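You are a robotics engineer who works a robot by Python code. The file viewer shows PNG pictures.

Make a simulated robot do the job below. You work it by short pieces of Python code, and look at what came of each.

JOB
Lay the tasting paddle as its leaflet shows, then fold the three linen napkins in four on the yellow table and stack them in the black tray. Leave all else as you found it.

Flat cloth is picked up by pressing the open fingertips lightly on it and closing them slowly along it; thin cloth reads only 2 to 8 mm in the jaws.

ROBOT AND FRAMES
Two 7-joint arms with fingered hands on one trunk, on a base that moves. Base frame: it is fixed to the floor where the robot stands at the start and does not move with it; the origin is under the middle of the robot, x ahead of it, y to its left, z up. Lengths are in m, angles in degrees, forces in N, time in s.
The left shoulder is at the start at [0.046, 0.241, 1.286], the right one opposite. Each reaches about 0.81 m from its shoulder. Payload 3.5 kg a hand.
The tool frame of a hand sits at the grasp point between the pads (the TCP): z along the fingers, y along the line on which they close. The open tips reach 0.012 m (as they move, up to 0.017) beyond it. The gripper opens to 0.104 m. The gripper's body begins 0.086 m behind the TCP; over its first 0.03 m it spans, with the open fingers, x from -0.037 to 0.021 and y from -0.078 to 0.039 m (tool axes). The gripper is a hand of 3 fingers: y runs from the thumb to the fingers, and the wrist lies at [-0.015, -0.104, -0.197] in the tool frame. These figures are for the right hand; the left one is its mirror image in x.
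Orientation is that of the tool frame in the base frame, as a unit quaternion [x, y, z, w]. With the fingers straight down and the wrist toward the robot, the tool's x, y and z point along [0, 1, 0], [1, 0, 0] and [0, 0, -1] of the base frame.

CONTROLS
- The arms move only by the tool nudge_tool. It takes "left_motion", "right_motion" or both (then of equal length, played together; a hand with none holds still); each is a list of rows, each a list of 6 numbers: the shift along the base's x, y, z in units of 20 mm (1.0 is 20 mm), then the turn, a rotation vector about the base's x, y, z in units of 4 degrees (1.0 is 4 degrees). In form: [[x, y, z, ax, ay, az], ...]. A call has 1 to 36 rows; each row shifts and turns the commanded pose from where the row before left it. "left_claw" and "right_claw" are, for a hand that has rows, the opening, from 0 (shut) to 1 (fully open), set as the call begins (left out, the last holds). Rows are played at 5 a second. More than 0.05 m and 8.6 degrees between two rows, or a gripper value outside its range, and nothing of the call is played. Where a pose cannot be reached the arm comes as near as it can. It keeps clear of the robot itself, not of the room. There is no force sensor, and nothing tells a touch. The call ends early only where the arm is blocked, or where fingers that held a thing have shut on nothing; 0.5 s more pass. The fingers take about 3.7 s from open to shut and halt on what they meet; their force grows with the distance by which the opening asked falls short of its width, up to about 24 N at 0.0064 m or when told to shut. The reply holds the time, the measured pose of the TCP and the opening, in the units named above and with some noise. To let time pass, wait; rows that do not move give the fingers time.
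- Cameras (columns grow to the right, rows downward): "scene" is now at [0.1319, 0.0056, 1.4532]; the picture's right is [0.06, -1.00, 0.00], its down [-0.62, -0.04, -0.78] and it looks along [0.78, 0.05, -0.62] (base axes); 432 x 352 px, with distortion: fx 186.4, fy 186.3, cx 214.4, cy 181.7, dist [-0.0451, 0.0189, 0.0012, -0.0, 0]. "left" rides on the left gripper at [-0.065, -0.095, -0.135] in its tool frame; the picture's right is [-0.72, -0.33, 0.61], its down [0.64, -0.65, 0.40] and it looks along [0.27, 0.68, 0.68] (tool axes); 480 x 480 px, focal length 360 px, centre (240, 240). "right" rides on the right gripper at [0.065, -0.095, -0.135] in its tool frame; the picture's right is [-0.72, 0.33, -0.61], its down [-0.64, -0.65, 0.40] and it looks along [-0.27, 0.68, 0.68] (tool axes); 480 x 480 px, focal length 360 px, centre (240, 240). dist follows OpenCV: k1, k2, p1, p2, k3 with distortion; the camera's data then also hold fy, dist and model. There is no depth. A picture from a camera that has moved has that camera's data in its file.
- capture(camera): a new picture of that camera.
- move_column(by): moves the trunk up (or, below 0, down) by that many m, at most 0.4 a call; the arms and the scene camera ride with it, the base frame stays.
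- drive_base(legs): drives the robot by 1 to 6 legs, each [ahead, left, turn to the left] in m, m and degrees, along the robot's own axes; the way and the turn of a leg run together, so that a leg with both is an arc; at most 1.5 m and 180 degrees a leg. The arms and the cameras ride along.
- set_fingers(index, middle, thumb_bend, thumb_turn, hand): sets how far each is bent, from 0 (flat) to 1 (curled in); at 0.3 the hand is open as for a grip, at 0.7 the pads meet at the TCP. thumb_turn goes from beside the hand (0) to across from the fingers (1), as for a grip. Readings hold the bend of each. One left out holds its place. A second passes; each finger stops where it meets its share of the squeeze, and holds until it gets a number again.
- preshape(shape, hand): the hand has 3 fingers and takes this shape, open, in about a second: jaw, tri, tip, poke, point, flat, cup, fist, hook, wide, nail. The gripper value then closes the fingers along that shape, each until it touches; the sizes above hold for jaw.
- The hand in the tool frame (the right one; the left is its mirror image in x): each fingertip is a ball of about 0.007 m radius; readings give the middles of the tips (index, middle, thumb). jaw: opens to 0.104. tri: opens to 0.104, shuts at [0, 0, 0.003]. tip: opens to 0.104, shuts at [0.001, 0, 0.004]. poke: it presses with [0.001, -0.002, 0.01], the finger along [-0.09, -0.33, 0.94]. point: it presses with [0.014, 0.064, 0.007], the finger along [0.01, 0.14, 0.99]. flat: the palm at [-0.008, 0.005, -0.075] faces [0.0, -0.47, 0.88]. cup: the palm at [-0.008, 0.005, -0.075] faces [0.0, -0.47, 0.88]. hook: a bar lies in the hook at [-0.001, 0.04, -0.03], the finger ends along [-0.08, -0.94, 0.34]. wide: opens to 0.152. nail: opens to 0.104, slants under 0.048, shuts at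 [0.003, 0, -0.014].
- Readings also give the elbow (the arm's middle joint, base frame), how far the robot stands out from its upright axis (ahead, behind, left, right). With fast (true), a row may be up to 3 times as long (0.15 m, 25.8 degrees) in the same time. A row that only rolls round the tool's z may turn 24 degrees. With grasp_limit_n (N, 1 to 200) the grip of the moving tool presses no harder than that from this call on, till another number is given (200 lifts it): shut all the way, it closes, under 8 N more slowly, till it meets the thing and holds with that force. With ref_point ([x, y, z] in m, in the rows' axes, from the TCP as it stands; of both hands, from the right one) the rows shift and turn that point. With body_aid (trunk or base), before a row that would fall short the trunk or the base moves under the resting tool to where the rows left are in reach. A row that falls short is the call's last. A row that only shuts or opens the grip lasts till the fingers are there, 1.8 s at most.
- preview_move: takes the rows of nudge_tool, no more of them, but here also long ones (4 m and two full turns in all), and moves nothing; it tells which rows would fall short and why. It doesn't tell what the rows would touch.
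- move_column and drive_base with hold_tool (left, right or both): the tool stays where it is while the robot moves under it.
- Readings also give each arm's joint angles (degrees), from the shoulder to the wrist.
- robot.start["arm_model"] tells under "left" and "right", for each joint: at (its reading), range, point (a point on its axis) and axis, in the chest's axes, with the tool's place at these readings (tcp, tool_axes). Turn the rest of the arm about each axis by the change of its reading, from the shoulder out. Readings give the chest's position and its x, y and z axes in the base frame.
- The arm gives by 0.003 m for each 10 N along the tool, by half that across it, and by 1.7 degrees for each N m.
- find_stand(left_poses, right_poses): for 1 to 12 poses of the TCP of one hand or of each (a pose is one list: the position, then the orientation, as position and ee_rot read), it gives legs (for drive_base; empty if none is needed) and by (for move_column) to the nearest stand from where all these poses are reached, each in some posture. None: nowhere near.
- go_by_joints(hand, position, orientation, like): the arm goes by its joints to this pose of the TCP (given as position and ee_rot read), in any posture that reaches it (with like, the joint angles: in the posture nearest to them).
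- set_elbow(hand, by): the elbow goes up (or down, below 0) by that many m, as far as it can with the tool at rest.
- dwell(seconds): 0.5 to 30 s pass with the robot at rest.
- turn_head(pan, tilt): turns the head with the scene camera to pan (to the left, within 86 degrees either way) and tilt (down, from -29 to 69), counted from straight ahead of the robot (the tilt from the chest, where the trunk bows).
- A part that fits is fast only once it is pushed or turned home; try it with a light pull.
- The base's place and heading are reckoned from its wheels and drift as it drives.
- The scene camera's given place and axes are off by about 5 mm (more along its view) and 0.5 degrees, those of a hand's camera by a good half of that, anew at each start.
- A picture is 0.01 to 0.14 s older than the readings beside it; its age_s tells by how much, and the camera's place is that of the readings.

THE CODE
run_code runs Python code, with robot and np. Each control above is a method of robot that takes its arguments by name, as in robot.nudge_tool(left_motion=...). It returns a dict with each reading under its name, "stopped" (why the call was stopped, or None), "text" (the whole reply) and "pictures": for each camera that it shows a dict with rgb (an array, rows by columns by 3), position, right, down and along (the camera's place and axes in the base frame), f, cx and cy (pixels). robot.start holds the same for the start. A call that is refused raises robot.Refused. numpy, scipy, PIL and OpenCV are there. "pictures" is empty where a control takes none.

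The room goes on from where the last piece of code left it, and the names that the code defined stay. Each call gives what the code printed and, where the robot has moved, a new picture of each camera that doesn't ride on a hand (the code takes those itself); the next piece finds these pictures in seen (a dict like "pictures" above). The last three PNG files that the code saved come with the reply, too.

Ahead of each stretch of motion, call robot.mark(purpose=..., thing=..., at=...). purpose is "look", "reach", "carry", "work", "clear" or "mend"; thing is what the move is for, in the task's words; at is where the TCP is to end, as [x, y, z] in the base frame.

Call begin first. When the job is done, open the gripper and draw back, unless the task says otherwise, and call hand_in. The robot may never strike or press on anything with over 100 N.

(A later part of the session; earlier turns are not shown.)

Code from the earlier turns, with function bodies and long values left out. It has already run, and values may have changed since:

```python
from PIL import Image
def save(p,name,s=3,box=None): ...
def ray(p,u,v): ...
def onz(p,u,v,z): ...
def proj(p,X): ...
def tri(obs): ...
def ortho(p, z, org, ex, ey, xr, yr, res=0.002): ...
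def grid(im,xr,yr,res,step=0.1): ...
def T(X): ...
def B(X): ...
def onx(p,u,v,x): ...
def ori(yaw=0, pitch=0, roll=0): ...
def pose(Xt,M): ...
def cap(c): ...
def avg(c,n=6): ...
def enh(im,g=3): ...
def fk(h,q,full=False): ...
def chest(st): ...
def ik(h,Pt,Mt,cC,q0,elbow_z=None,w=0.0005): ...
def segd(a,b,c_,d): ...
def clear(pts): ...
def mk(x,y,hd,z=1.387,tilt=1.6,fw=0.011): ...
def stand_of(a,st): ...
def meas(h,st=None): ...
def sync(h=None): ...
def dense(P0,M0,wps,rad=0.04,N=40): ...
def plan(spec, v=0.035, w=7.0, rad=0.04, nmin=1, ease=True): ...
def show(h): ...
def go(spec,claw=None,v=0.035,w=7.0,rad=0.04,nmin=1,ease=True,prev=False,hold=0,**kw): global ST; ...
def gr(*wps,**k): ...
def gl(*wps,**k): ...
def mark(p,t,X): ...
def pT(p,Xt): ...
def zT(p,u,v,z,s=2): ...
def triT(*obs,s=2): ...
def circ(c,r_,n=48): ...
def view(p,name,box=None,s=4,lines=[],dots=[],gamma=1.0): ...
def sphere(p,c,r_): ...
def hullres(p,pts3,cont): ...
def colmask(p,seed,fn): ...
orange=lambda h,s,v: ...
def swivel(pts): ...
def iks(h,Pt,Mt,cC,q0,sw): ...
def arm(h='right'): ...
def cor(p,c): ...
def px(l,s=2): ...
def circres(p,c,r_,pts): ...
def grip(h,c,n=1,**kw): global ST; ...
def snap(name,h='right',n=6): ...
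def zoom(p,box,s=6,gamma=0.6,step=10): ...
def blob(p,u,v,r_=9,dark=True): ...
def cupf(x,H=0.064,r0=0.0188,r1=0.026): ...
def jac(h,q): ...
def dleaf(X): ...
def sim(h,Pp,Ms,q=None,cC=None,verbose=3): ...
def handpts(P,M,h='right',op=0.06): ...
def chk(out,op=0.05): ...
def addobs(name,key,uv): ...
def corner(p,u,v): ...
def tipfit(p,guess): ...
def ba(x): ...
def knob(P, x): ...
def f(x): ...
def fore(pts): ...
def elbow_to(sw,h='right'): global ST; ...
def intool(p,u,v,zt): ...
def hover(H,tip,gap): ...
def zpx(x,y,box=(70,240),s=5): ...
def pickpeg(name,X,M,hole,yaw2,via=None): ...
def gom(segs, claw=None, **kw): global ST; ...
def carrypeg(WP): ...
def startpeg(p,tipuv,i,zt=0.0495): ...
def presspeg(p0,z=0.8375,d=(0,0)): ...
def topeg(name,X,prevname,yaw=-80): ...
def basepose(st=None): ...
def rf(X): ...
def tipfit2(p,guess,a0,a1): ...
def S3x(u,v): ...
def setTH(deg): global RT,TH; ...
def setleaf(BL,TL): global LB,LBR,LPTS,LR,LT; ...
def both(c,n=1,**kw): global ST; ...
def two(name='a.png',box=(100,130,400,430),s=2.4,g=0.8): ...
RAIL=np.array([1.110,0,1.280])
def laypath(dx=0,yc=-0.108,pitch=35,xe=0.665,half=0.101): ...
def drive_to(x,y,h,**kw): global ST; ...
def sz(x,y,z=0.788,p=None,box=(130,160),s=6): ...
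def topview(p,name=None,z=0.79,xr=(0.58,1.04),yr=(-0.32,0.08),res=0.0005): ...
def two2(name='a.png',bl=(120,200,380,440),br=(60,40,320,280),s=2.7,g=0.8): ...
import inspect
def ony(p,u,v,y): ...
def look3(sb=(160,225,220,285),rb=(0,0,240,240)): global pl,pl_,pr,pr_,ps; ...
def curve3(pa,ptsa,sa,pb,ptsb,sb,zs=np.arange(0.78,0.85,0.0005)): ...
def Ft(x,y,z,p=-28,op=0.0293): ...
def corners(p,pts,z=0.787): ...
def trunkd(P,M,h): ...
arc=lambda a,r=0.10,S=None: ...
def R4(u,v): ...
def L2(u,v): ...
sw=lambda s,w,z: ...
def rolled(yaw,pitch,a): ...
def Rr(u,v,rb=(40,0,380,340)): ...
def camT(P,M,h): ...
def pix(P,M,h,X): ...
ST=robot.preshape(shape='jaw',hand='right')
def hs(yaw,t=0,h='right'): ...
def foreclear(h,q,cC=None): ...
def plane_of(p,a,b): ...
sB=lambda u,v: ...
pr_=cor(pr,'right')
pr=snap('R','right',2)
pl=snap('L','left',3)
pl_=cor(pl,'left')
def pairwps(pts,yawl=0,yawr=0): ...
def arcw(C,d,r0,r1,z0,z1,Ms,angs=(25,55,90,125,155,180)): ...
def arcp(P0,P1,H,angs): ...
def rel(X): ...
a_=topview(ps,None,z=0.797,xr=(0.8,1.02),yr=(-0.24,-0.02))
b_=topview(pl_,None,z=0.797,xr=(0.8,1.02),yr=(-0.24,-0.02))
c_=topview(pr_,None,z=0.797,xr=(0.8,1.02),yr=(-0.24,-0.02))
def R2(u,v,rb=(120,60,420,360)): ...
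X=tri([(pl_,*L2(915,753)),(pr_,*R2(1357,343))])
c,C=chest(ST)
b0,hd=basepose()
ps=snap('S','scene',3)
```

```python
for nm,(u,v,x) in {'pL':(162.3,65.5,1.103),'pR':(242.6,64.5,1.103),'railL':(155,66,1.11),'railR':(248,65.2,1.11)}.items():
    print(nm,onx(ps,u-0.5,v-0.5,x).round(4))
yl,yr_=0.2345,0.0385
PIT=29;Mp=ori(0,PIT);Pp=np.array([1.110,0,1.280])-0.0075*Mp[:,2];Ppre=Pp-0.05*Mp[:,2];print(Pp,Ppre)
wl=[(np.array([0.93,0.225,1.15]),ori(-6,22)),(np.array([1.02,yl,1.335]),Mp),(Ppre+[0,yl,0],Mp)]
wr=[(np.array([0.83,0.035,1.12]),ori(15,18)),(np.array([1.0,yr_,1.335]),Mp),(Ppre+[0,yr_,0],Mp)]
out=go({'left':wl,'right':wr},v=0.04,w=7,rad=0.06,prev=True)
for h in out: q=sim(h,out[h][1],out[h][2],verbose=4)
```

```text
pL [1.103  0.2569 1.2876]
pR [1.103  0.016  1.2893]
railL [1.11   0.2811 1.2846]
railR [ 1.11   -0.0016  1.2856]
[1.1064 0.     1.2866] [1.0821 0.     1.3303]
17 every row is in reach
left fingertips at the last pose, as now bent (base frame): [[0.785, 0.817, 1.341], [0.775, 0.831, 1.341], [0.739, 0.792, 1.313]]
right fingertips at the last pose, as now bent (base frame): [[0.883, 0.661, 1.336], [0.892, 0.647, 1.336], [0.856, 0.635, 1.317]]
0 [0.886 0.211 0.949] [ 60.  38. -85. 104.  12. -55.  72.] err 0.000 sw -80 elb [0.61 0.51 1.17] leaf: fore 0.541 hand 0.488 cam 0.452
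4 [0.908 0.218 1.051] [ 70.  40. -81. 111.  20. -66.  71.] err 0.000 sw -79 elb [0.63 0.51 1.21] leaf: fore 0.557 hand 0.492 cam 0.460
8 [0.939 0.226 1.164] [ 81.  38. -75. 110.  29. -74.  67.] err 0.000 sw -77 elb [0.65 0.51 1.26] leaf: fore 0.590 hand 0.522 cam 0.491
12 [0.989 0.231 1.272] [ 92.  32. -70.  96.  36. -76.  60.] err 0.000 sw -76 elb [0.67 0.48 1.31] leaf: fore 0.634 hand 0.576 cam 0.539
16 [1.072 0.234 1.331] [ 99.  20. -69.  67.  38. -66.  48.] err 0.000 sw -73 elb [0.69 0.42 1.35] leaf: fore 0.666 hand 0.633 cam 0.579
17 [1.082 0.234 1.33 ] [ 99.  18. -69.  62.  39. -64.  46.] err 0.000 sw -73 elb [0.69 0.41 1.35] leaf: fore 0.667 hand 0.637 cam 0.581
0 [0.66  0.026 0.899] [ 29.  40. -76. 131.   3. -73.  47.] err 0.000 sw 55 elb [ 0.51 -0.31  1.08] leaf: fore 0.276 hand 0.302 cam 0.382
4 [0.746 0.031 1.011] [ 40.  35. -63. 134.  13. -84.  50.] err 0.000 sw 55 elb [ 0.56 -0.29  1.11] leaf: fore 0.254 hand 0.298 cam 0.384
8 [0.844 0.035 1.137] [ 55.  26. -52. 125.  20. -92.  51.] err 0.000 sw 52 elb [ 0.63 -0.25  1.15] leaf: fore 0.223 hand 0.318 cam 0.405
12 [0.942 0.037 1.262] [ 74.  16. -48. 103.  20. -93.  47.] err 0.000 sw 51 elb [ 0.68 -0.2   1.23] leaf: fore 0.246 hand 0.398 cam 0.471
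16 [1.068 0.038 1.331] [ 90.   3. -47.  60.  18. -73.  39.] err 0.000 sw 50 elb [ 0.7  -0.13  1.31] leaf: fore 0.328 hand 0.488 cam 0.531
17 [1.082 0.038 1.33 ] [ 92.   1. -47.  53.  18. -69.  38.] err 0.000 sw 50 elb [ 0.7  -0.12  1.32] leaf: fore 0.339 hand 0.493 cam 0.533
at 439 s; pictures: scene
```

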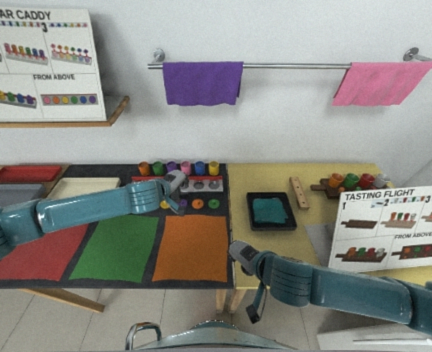

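```python
wl[0]=(wl[0][0],ori(-6,26));wr[0]=(wr[0][0],ori(15,28));wr[1]=(wr[1][0],ori(2,32))
a=go({'left':wl,'right':wr},claw=0.45,v=0.04,w=7,rad=0.06)
look3(sb=(145,25,255,115),rb=(0,0,480,480))
```

```text
left P [1.0817 0.2349 1.3307] yaw/pitch/roll [-0.1 28.8  0.2] err [-0.4  0.4  0.4] mm 0.2 w 0.0464 elb [0.692 0.409 1.344] q [ 98.  18. -67.  62.  38. -64.  45.] chest z 1.3085
right P [1.0817 0.0387 1.3305] yaw/pitch/roll [ 0.2 29.2 -0.1] err [-0.4  0.2  0.2] mm 0.3 w 0.0451 elb [ 0.699 -0.121  1.314] q [ 91.   1. -45.  54.  17. -69.  37.] chest z 1.3085
at 443 s; pictures: scene, s.png, a.png
```

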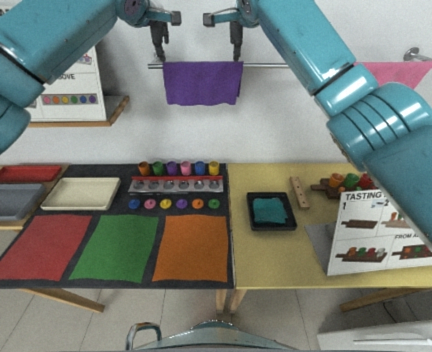

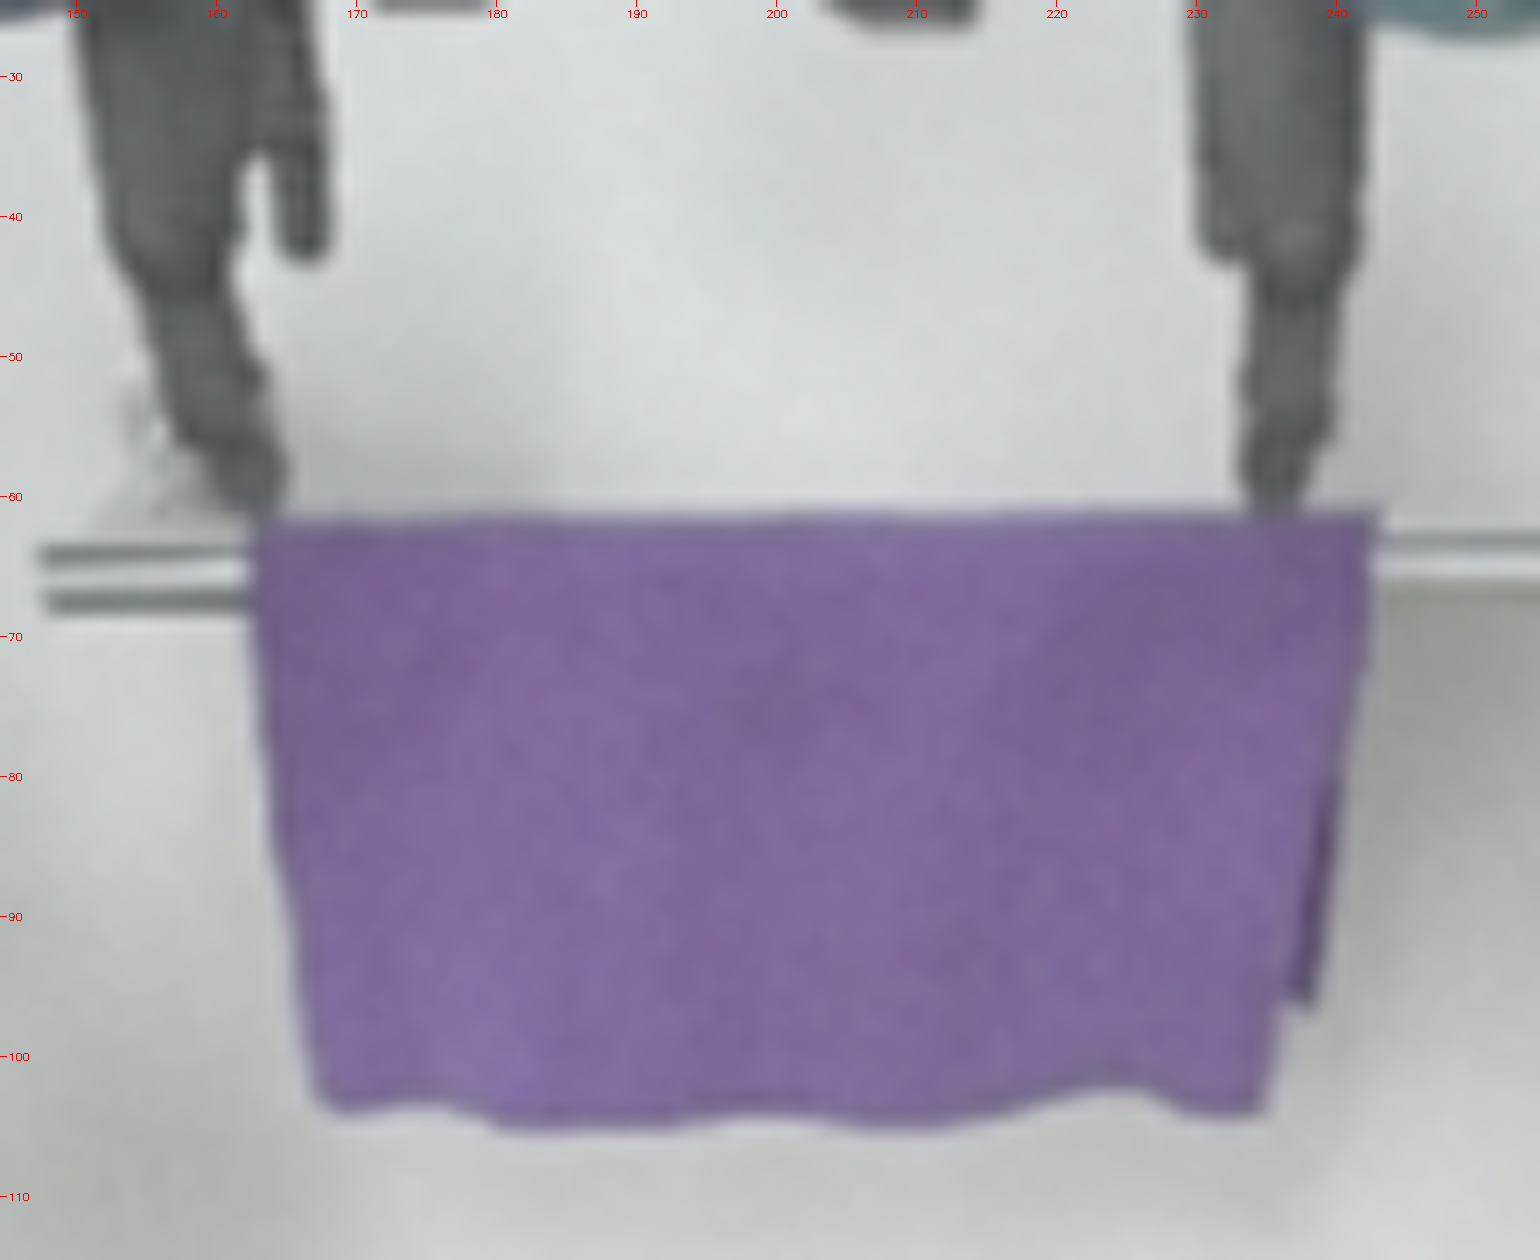

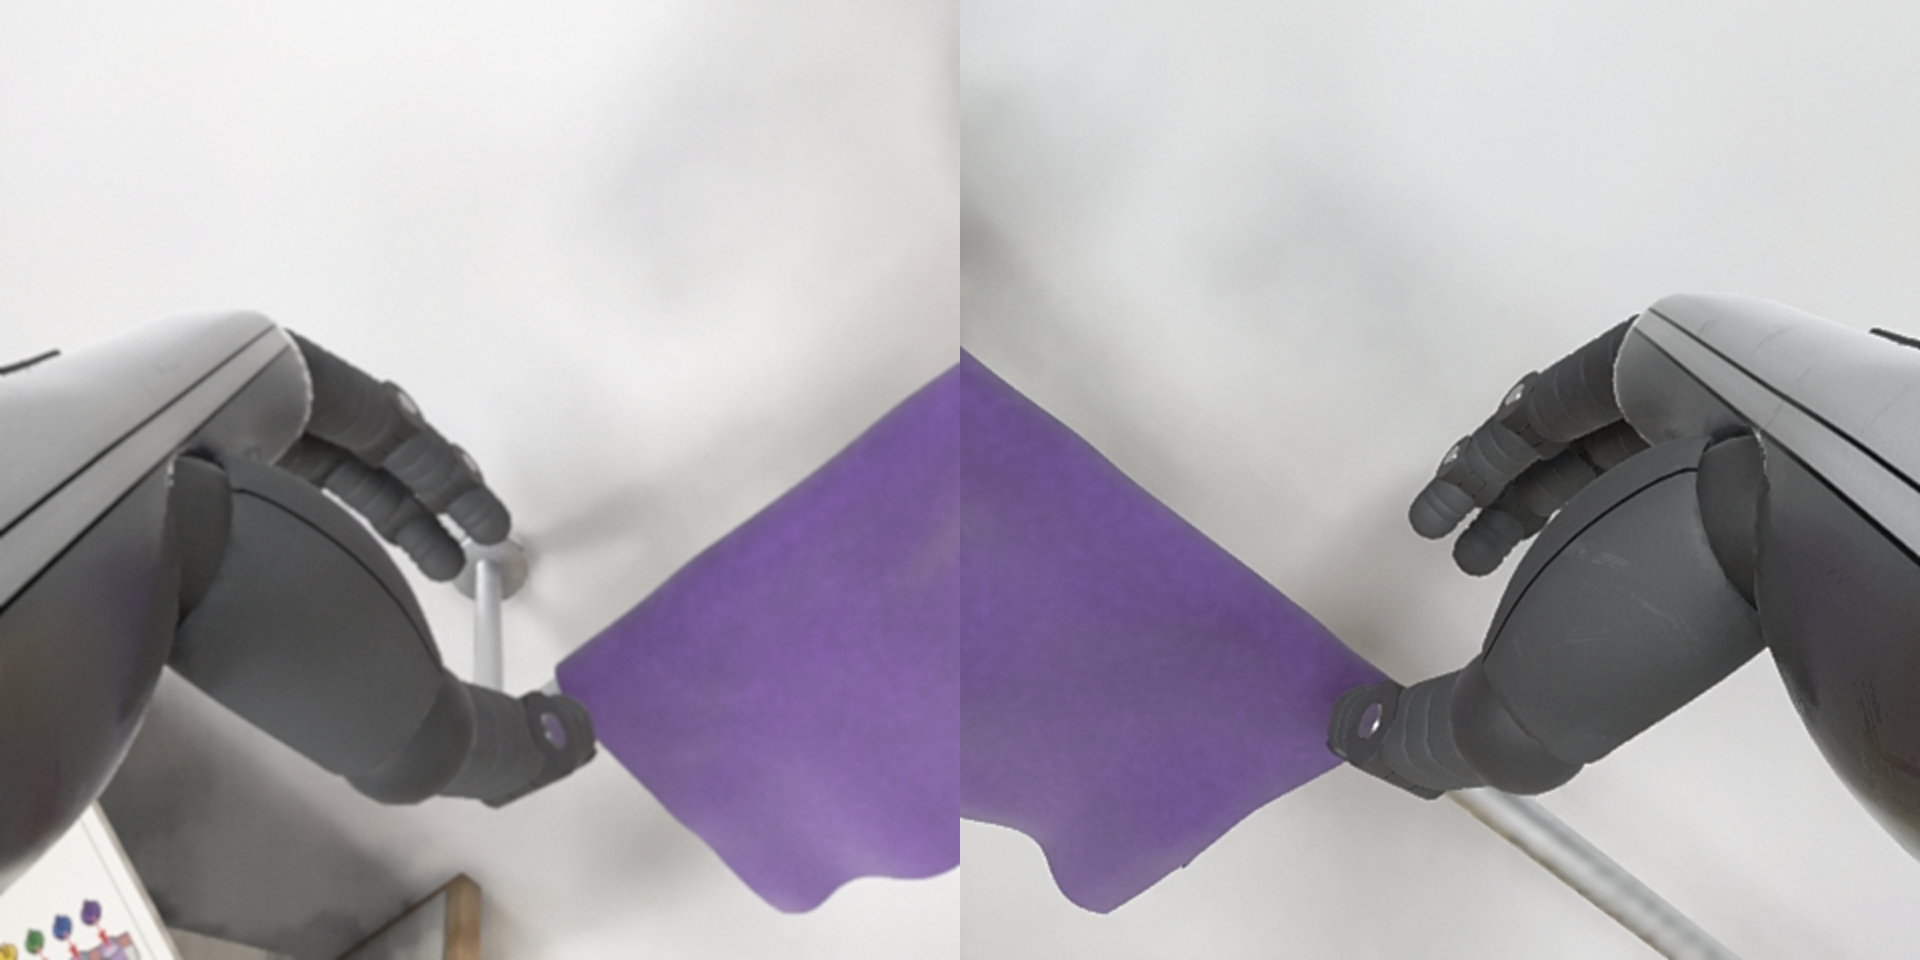

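```python
im=pr['rgb'].astype(float).mean(2)
Image.fromarray(view(pr,None,(220,370,420,480),8,gamma=1.5)).save('b.png')
for (u,v) in ((1490-960,808),(1600-960,885),(1703-960,956)): print('rail',zT(pr_,u,v,1.280).round(4))
# cloth silhouette (tangent 0.011 above axis)
def tang(p,u,v,r=0.011,zr=1.280):
    o=T(p['position']);d=zT(p,u,v,zr)-o;d2=np.array([d[0],d[2]]);n=np.array([-d2[1],d2[0]])/np.linalg.norm(d2)
    # axis point (x,zr): signed distance = -r
    x=o[0]+(-r-n[1]*(zr-o[2]))/n[0]
    t=((x-o[0])*d2[0]+(zr-o[2])*d2[1])/(d2@d2)
    return round(x,4),round(o[1]+t*d[1],4)
for uv in ((560,663),(700,555),(830,462),(958,364)): print('L',tang(pl_,*uv))
for uv in ((1395-960,682),(1250-960,568),(1100-960,455),(2,349)): print('R',tang(pr_,*uv))
for uv in ((600,742),(1342-960,763)): pass
print(onx(pl_,*L2(600,742),1.099).round(4),onx(pr_,*L2(1342-960,763),1.099).round(4))
print('FL',onx(pl_,*L2(785,910),1.099).round(4),'FR',onx(pr_,*L2(1107-960,912),1.099).round(4),'BR',onx(pr_,*L2(1185-960,866),1.121).round(4))
```

```text
rail [ 1.1063 -0.0406  1.28  ]
rail [ 1.1082 -0.0955  1.28  ]
rail [ 1.1109 -0.1547  1.28  ]
L (np.float64(1.1114), np.float64(0.2486))
L (np.float64(1.1113), np.float64(0.195))
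L (np.float64(1.1084), np.float64(0.1525))
L (np.float64(1.1083), np.float64(0.1145))
R (np.float64(1.1108), np.float64(0.0106))
R (np.float64(1.1121), np.float64(0.0689))
R (np.float64(1.1112), np.float64(0.1209))
R (np.float64(1.1113), np.float64(0.1632))
[1.099  0.251  1.2719] [1.099  0.0107 1.267 ]
FL [1.099  0.2528 1.1779] FR [1.099  0.026  1.1662] BR [1.121  0.009  1.1748]
at 443 s; pictures: b.png
```

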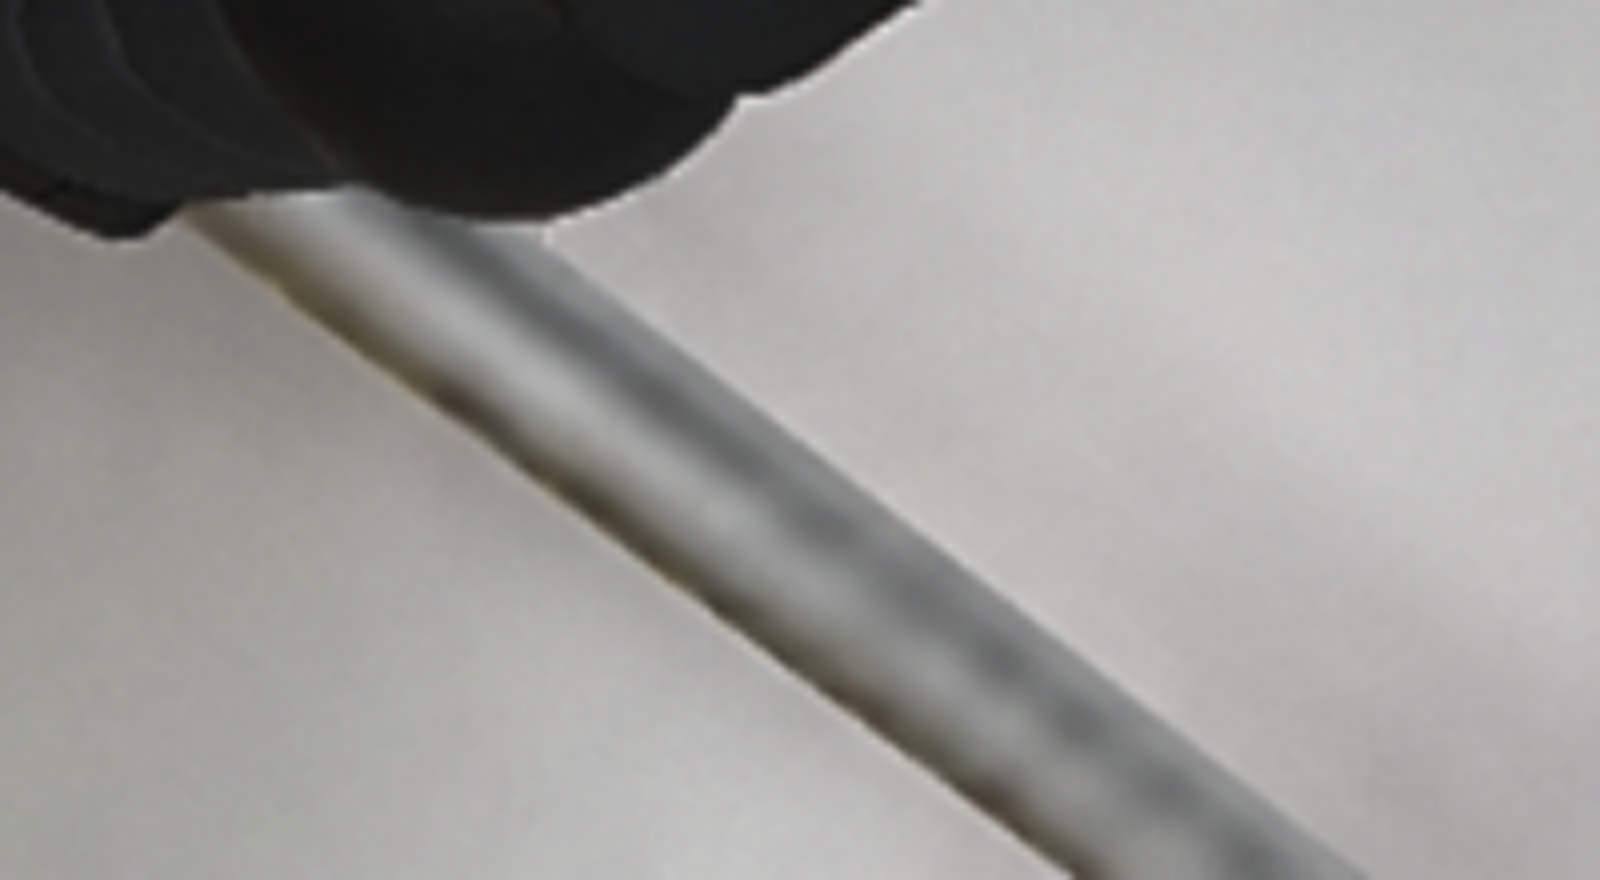

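```python
yl,yr_=0.2275,0.0335
Pp=np.array([1.1105,0,1.280])-0.008*Mp[:,2]
mark('reach','purple napkin on the rail',Pp+[0,yl,0])
a=go({'left':[(Pp+[0,yl,0],Mp)],'right':[(Pp+[0,yr_,0],Mp)]},v=0.012)
a=both(0,grasp_limit_n=4)
look3(sb=(145,25,255,115),rb=(0,0,480,480))
for h in ('left','right'): print(np.round(ST[h+'_fingertips'],4),ST[h+'_grip_width'])
```

```text
left P [1.1072 0.2284 1.287 ] yaw/pitch/roll [ 0.  28.9  0.1] err [0.6 0.9 0. ] mm 0.2 w 0.0464 elb [0.697 0.391 1.328] q [ 96.  14. -70.  55.  36. -57.  46.] chest z 1.3083
right P [1.1069 0.0341 1.2869] yaw/pitch/roll [ 0.2 29.3 -0.1] err [ 0.2  0.6 -0.1] mm 0.4 w 0.0451 elb [ 0.698 -0.114  1.3  ] q [ 88.  -0. -46.  47.  15. -61.  37.] chest z 1.3083
None t 446.9
left P [1.1047 0.2278 1.2928] yaw/pitch/roll [-0.1 29.3  0.1] err [-1.9  0.3  5.8] mm 0.3 w 0.0038 elb [0.697 0.391 1.33 ] q [ 96.  14. -70.  55.  36. -57.  46.] chest z 1.3085
right P [1.1045 0.0346 1.2938] yaw/pitch/roll [ 0.3 29.5  0. ] err [-2.1  1.1  6.8] mm 0.6 w 0.003 elb [ 0.698 -0.114  1.302] q [ 89.  -1. -46.  47.  15. -61.  37.] chest z 1.3085
[[-0.0066  0.0074  0.0039]
 [ 0.0117  0.0101  0.0043]
 [ 0.0001 -0.0089  0.0026]] 0.0038
[[ 0.0063  0.009   0.0059]
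 [-0.0109  0.0105  0.0053]
 [-0.0005 -0.0113  0.0026]] 0.003
at 449 s; pictures: scene, s.png, a.png
```

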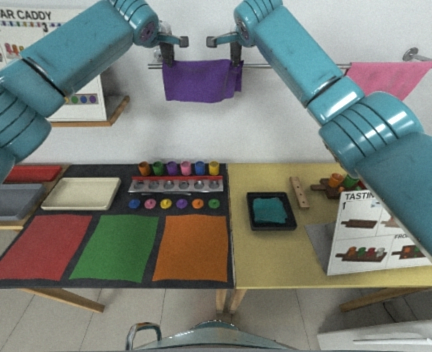

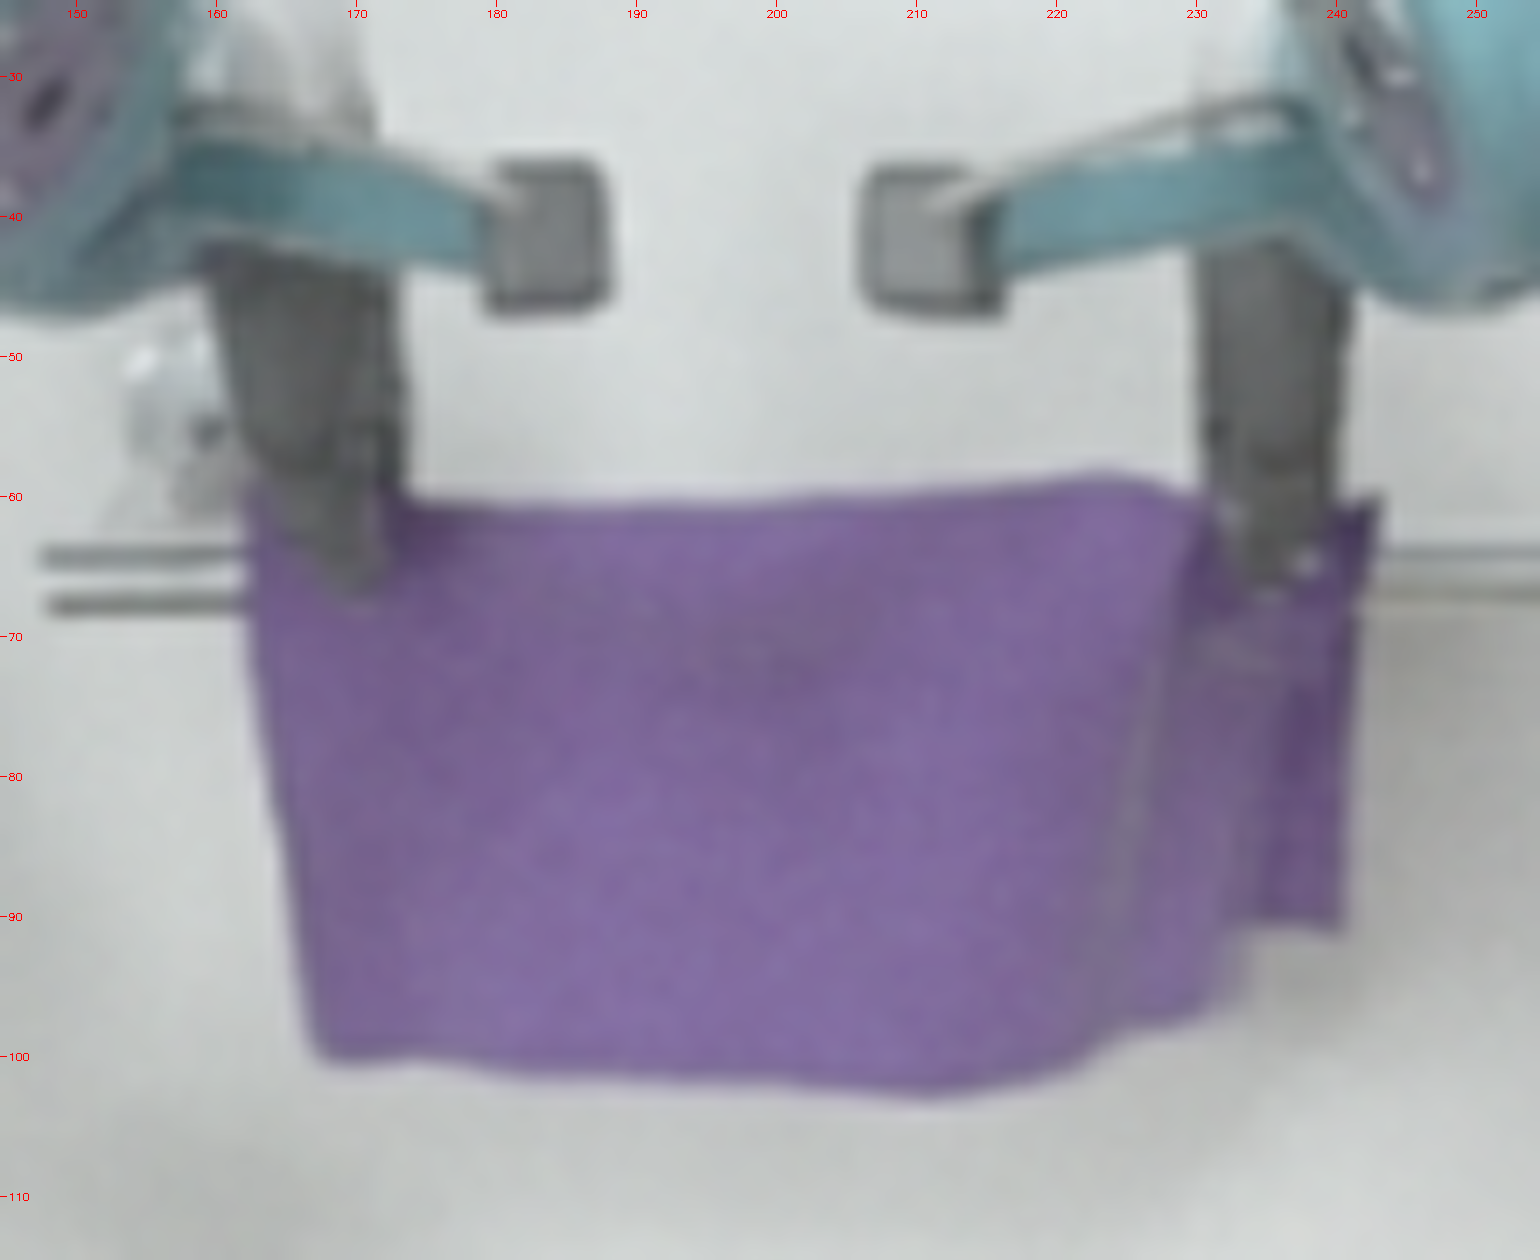

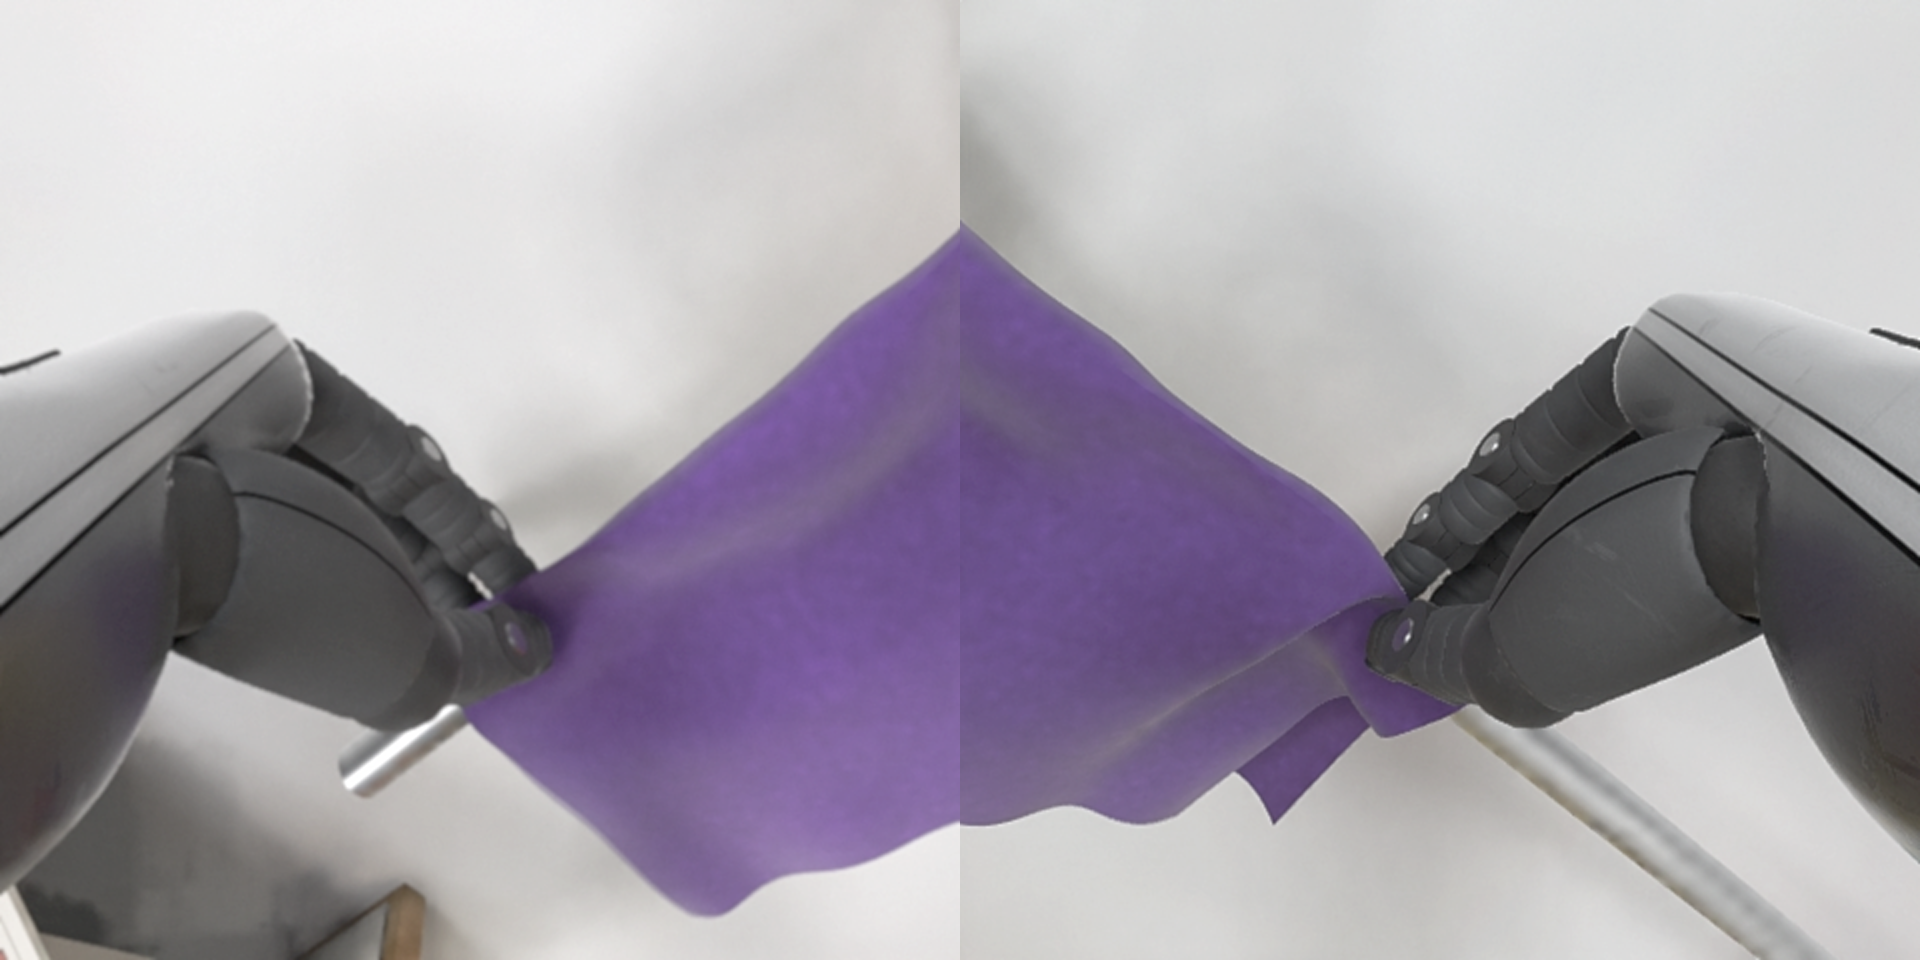

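```python
mark('carry','purple napkin to the yellow table',(0.668,-0.005,0.807))
P1=Pp-0.013*Mp[:,2]
a=gom([(pairwps([(P1[0],P1[2],PIT)]),dict(v=0.003,ease=False)),
       (pairwps([(P1[0]-0.003,P1[2]+0.03,PIT)]),dict(v=0.007,ease=False))],claw=0,grasp_limit_n=15)
look3(sb=(145,25,255,115),rb=(0,0,480,480))
for h in ('left','right'): print(np.round(ST[h+'_fingertips'],4),ST[h+'_grip_width'])
```

```text
left P [1.098  0.2281 1.3282] yaw/pitch/roll [ 0.  28.9  0.1] err [ 0.7  0.6 -0.2] mm 0.2 w 0.0 elb [0.695 0.388 1.349] q [ 99.  14. -68.  54.  38. -61.  43.] chest z 1.3083
right P [1.0975 0.0338 1.3284] yaw/pitch/roll [ 0.1 28.9 -0.1] err [0.2 0.3 0. ] mm 0.2 w 0.0 elb [ 0.697 -0.112  1.324] q [ 93.  -1. -44.  46.  17. -65.  34.] chest z 1.3083
[[-0.008   0.0065  0.0042]
 [ 0.0117  0.0057  0.0029]
 [-0.0016 -0.0063  0.003 ]] 0.0
[[ 0.0052  0.0044  0.0035]
 [-0.0101  0.0027  0.0022]
 [-0.0009 -0.0071  0.0023]] 0.0
at 453 s; pictures: scene, s.png, a.png
```

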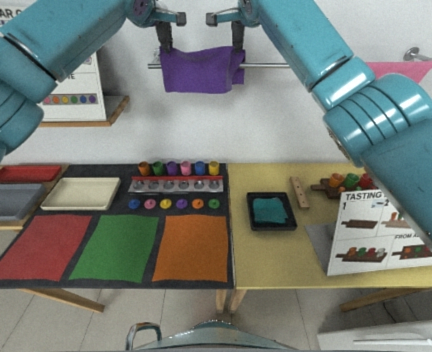

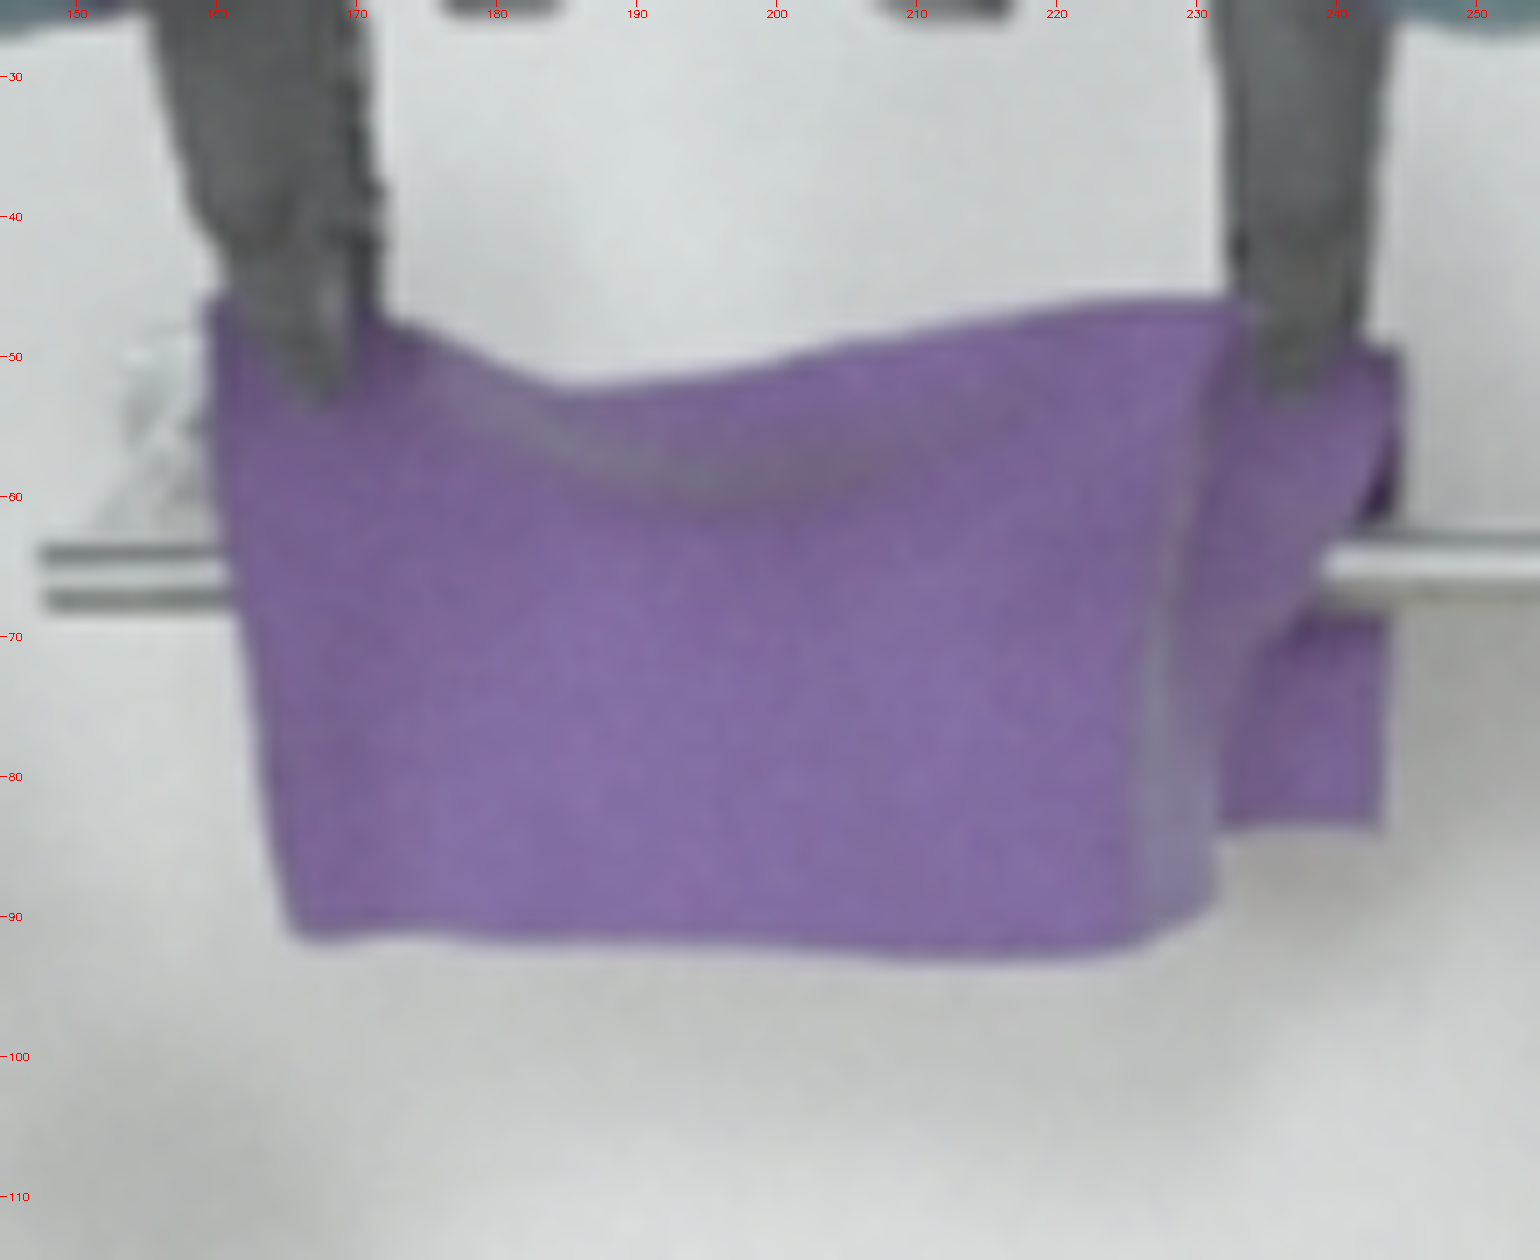

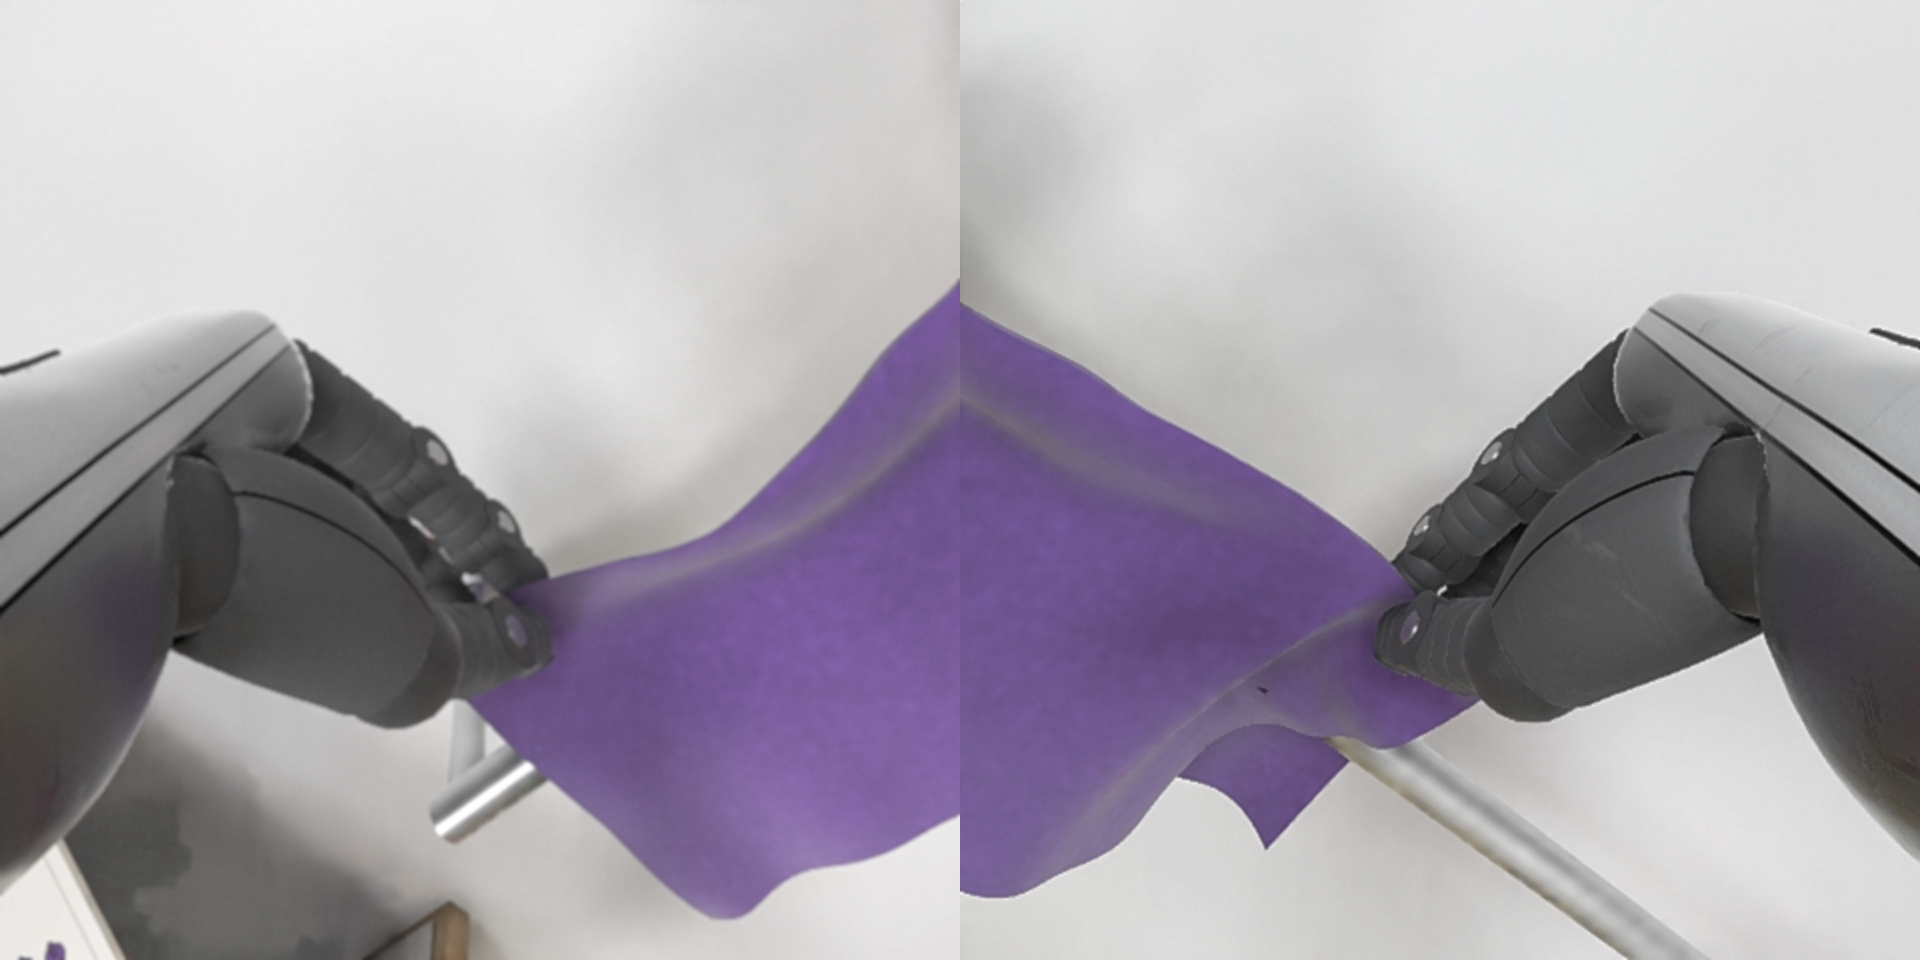

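```python
yl,yr_=0.2315,0.0295
a=go(pairwps([(1.085,1.385,30),(1.045,1.42,32),(0.97,1.39,30),(0.90,1.25,26)]),v=0.022,rad=0.04)
look3(sb=(140,60,280,170),rb=(0,0,480,480))
for h in ('left','right'): print(np.round(ST[h+'_fingertips'],4),ST[h+'_grip_width'])
```

```text
left P [0.9007 0.2324 1.2499] yaw/pitch/roll [ 0.1 25.8 -0.2] err [ 0.7  0.9 -0.1] mm 0.3 w 0.0 elb [0.653 0.507 1.301] q [ 90.  38. -71. 119.  34. -90.  72.] chest z 1.3096
right P [0.9005 0.0297 1.25  ] yaw/pitch/roll [-0.2 25.7 -0. ] err [0.5 0.2 0. ] mm 0.3 w 0.0 elb [ 0.677 -0.21   1.223] q [  73.   18.  -52.  114.   17. -103.   56.] chest z 1.3096
[[-0.008   0.0065  0.0042]
 [ 0.0117  0.0057  0.0029]
 [-0.0016 -0.0063  0.003 ]] 0.0
[[ 0.0052  0.0044  0.0035]
 [-0.0101  0.0027  0.0022]
 [-0.0009 -0.0071  0.0023]] 0.0
at 459 s; pictures: scene, s.png, a.png
```

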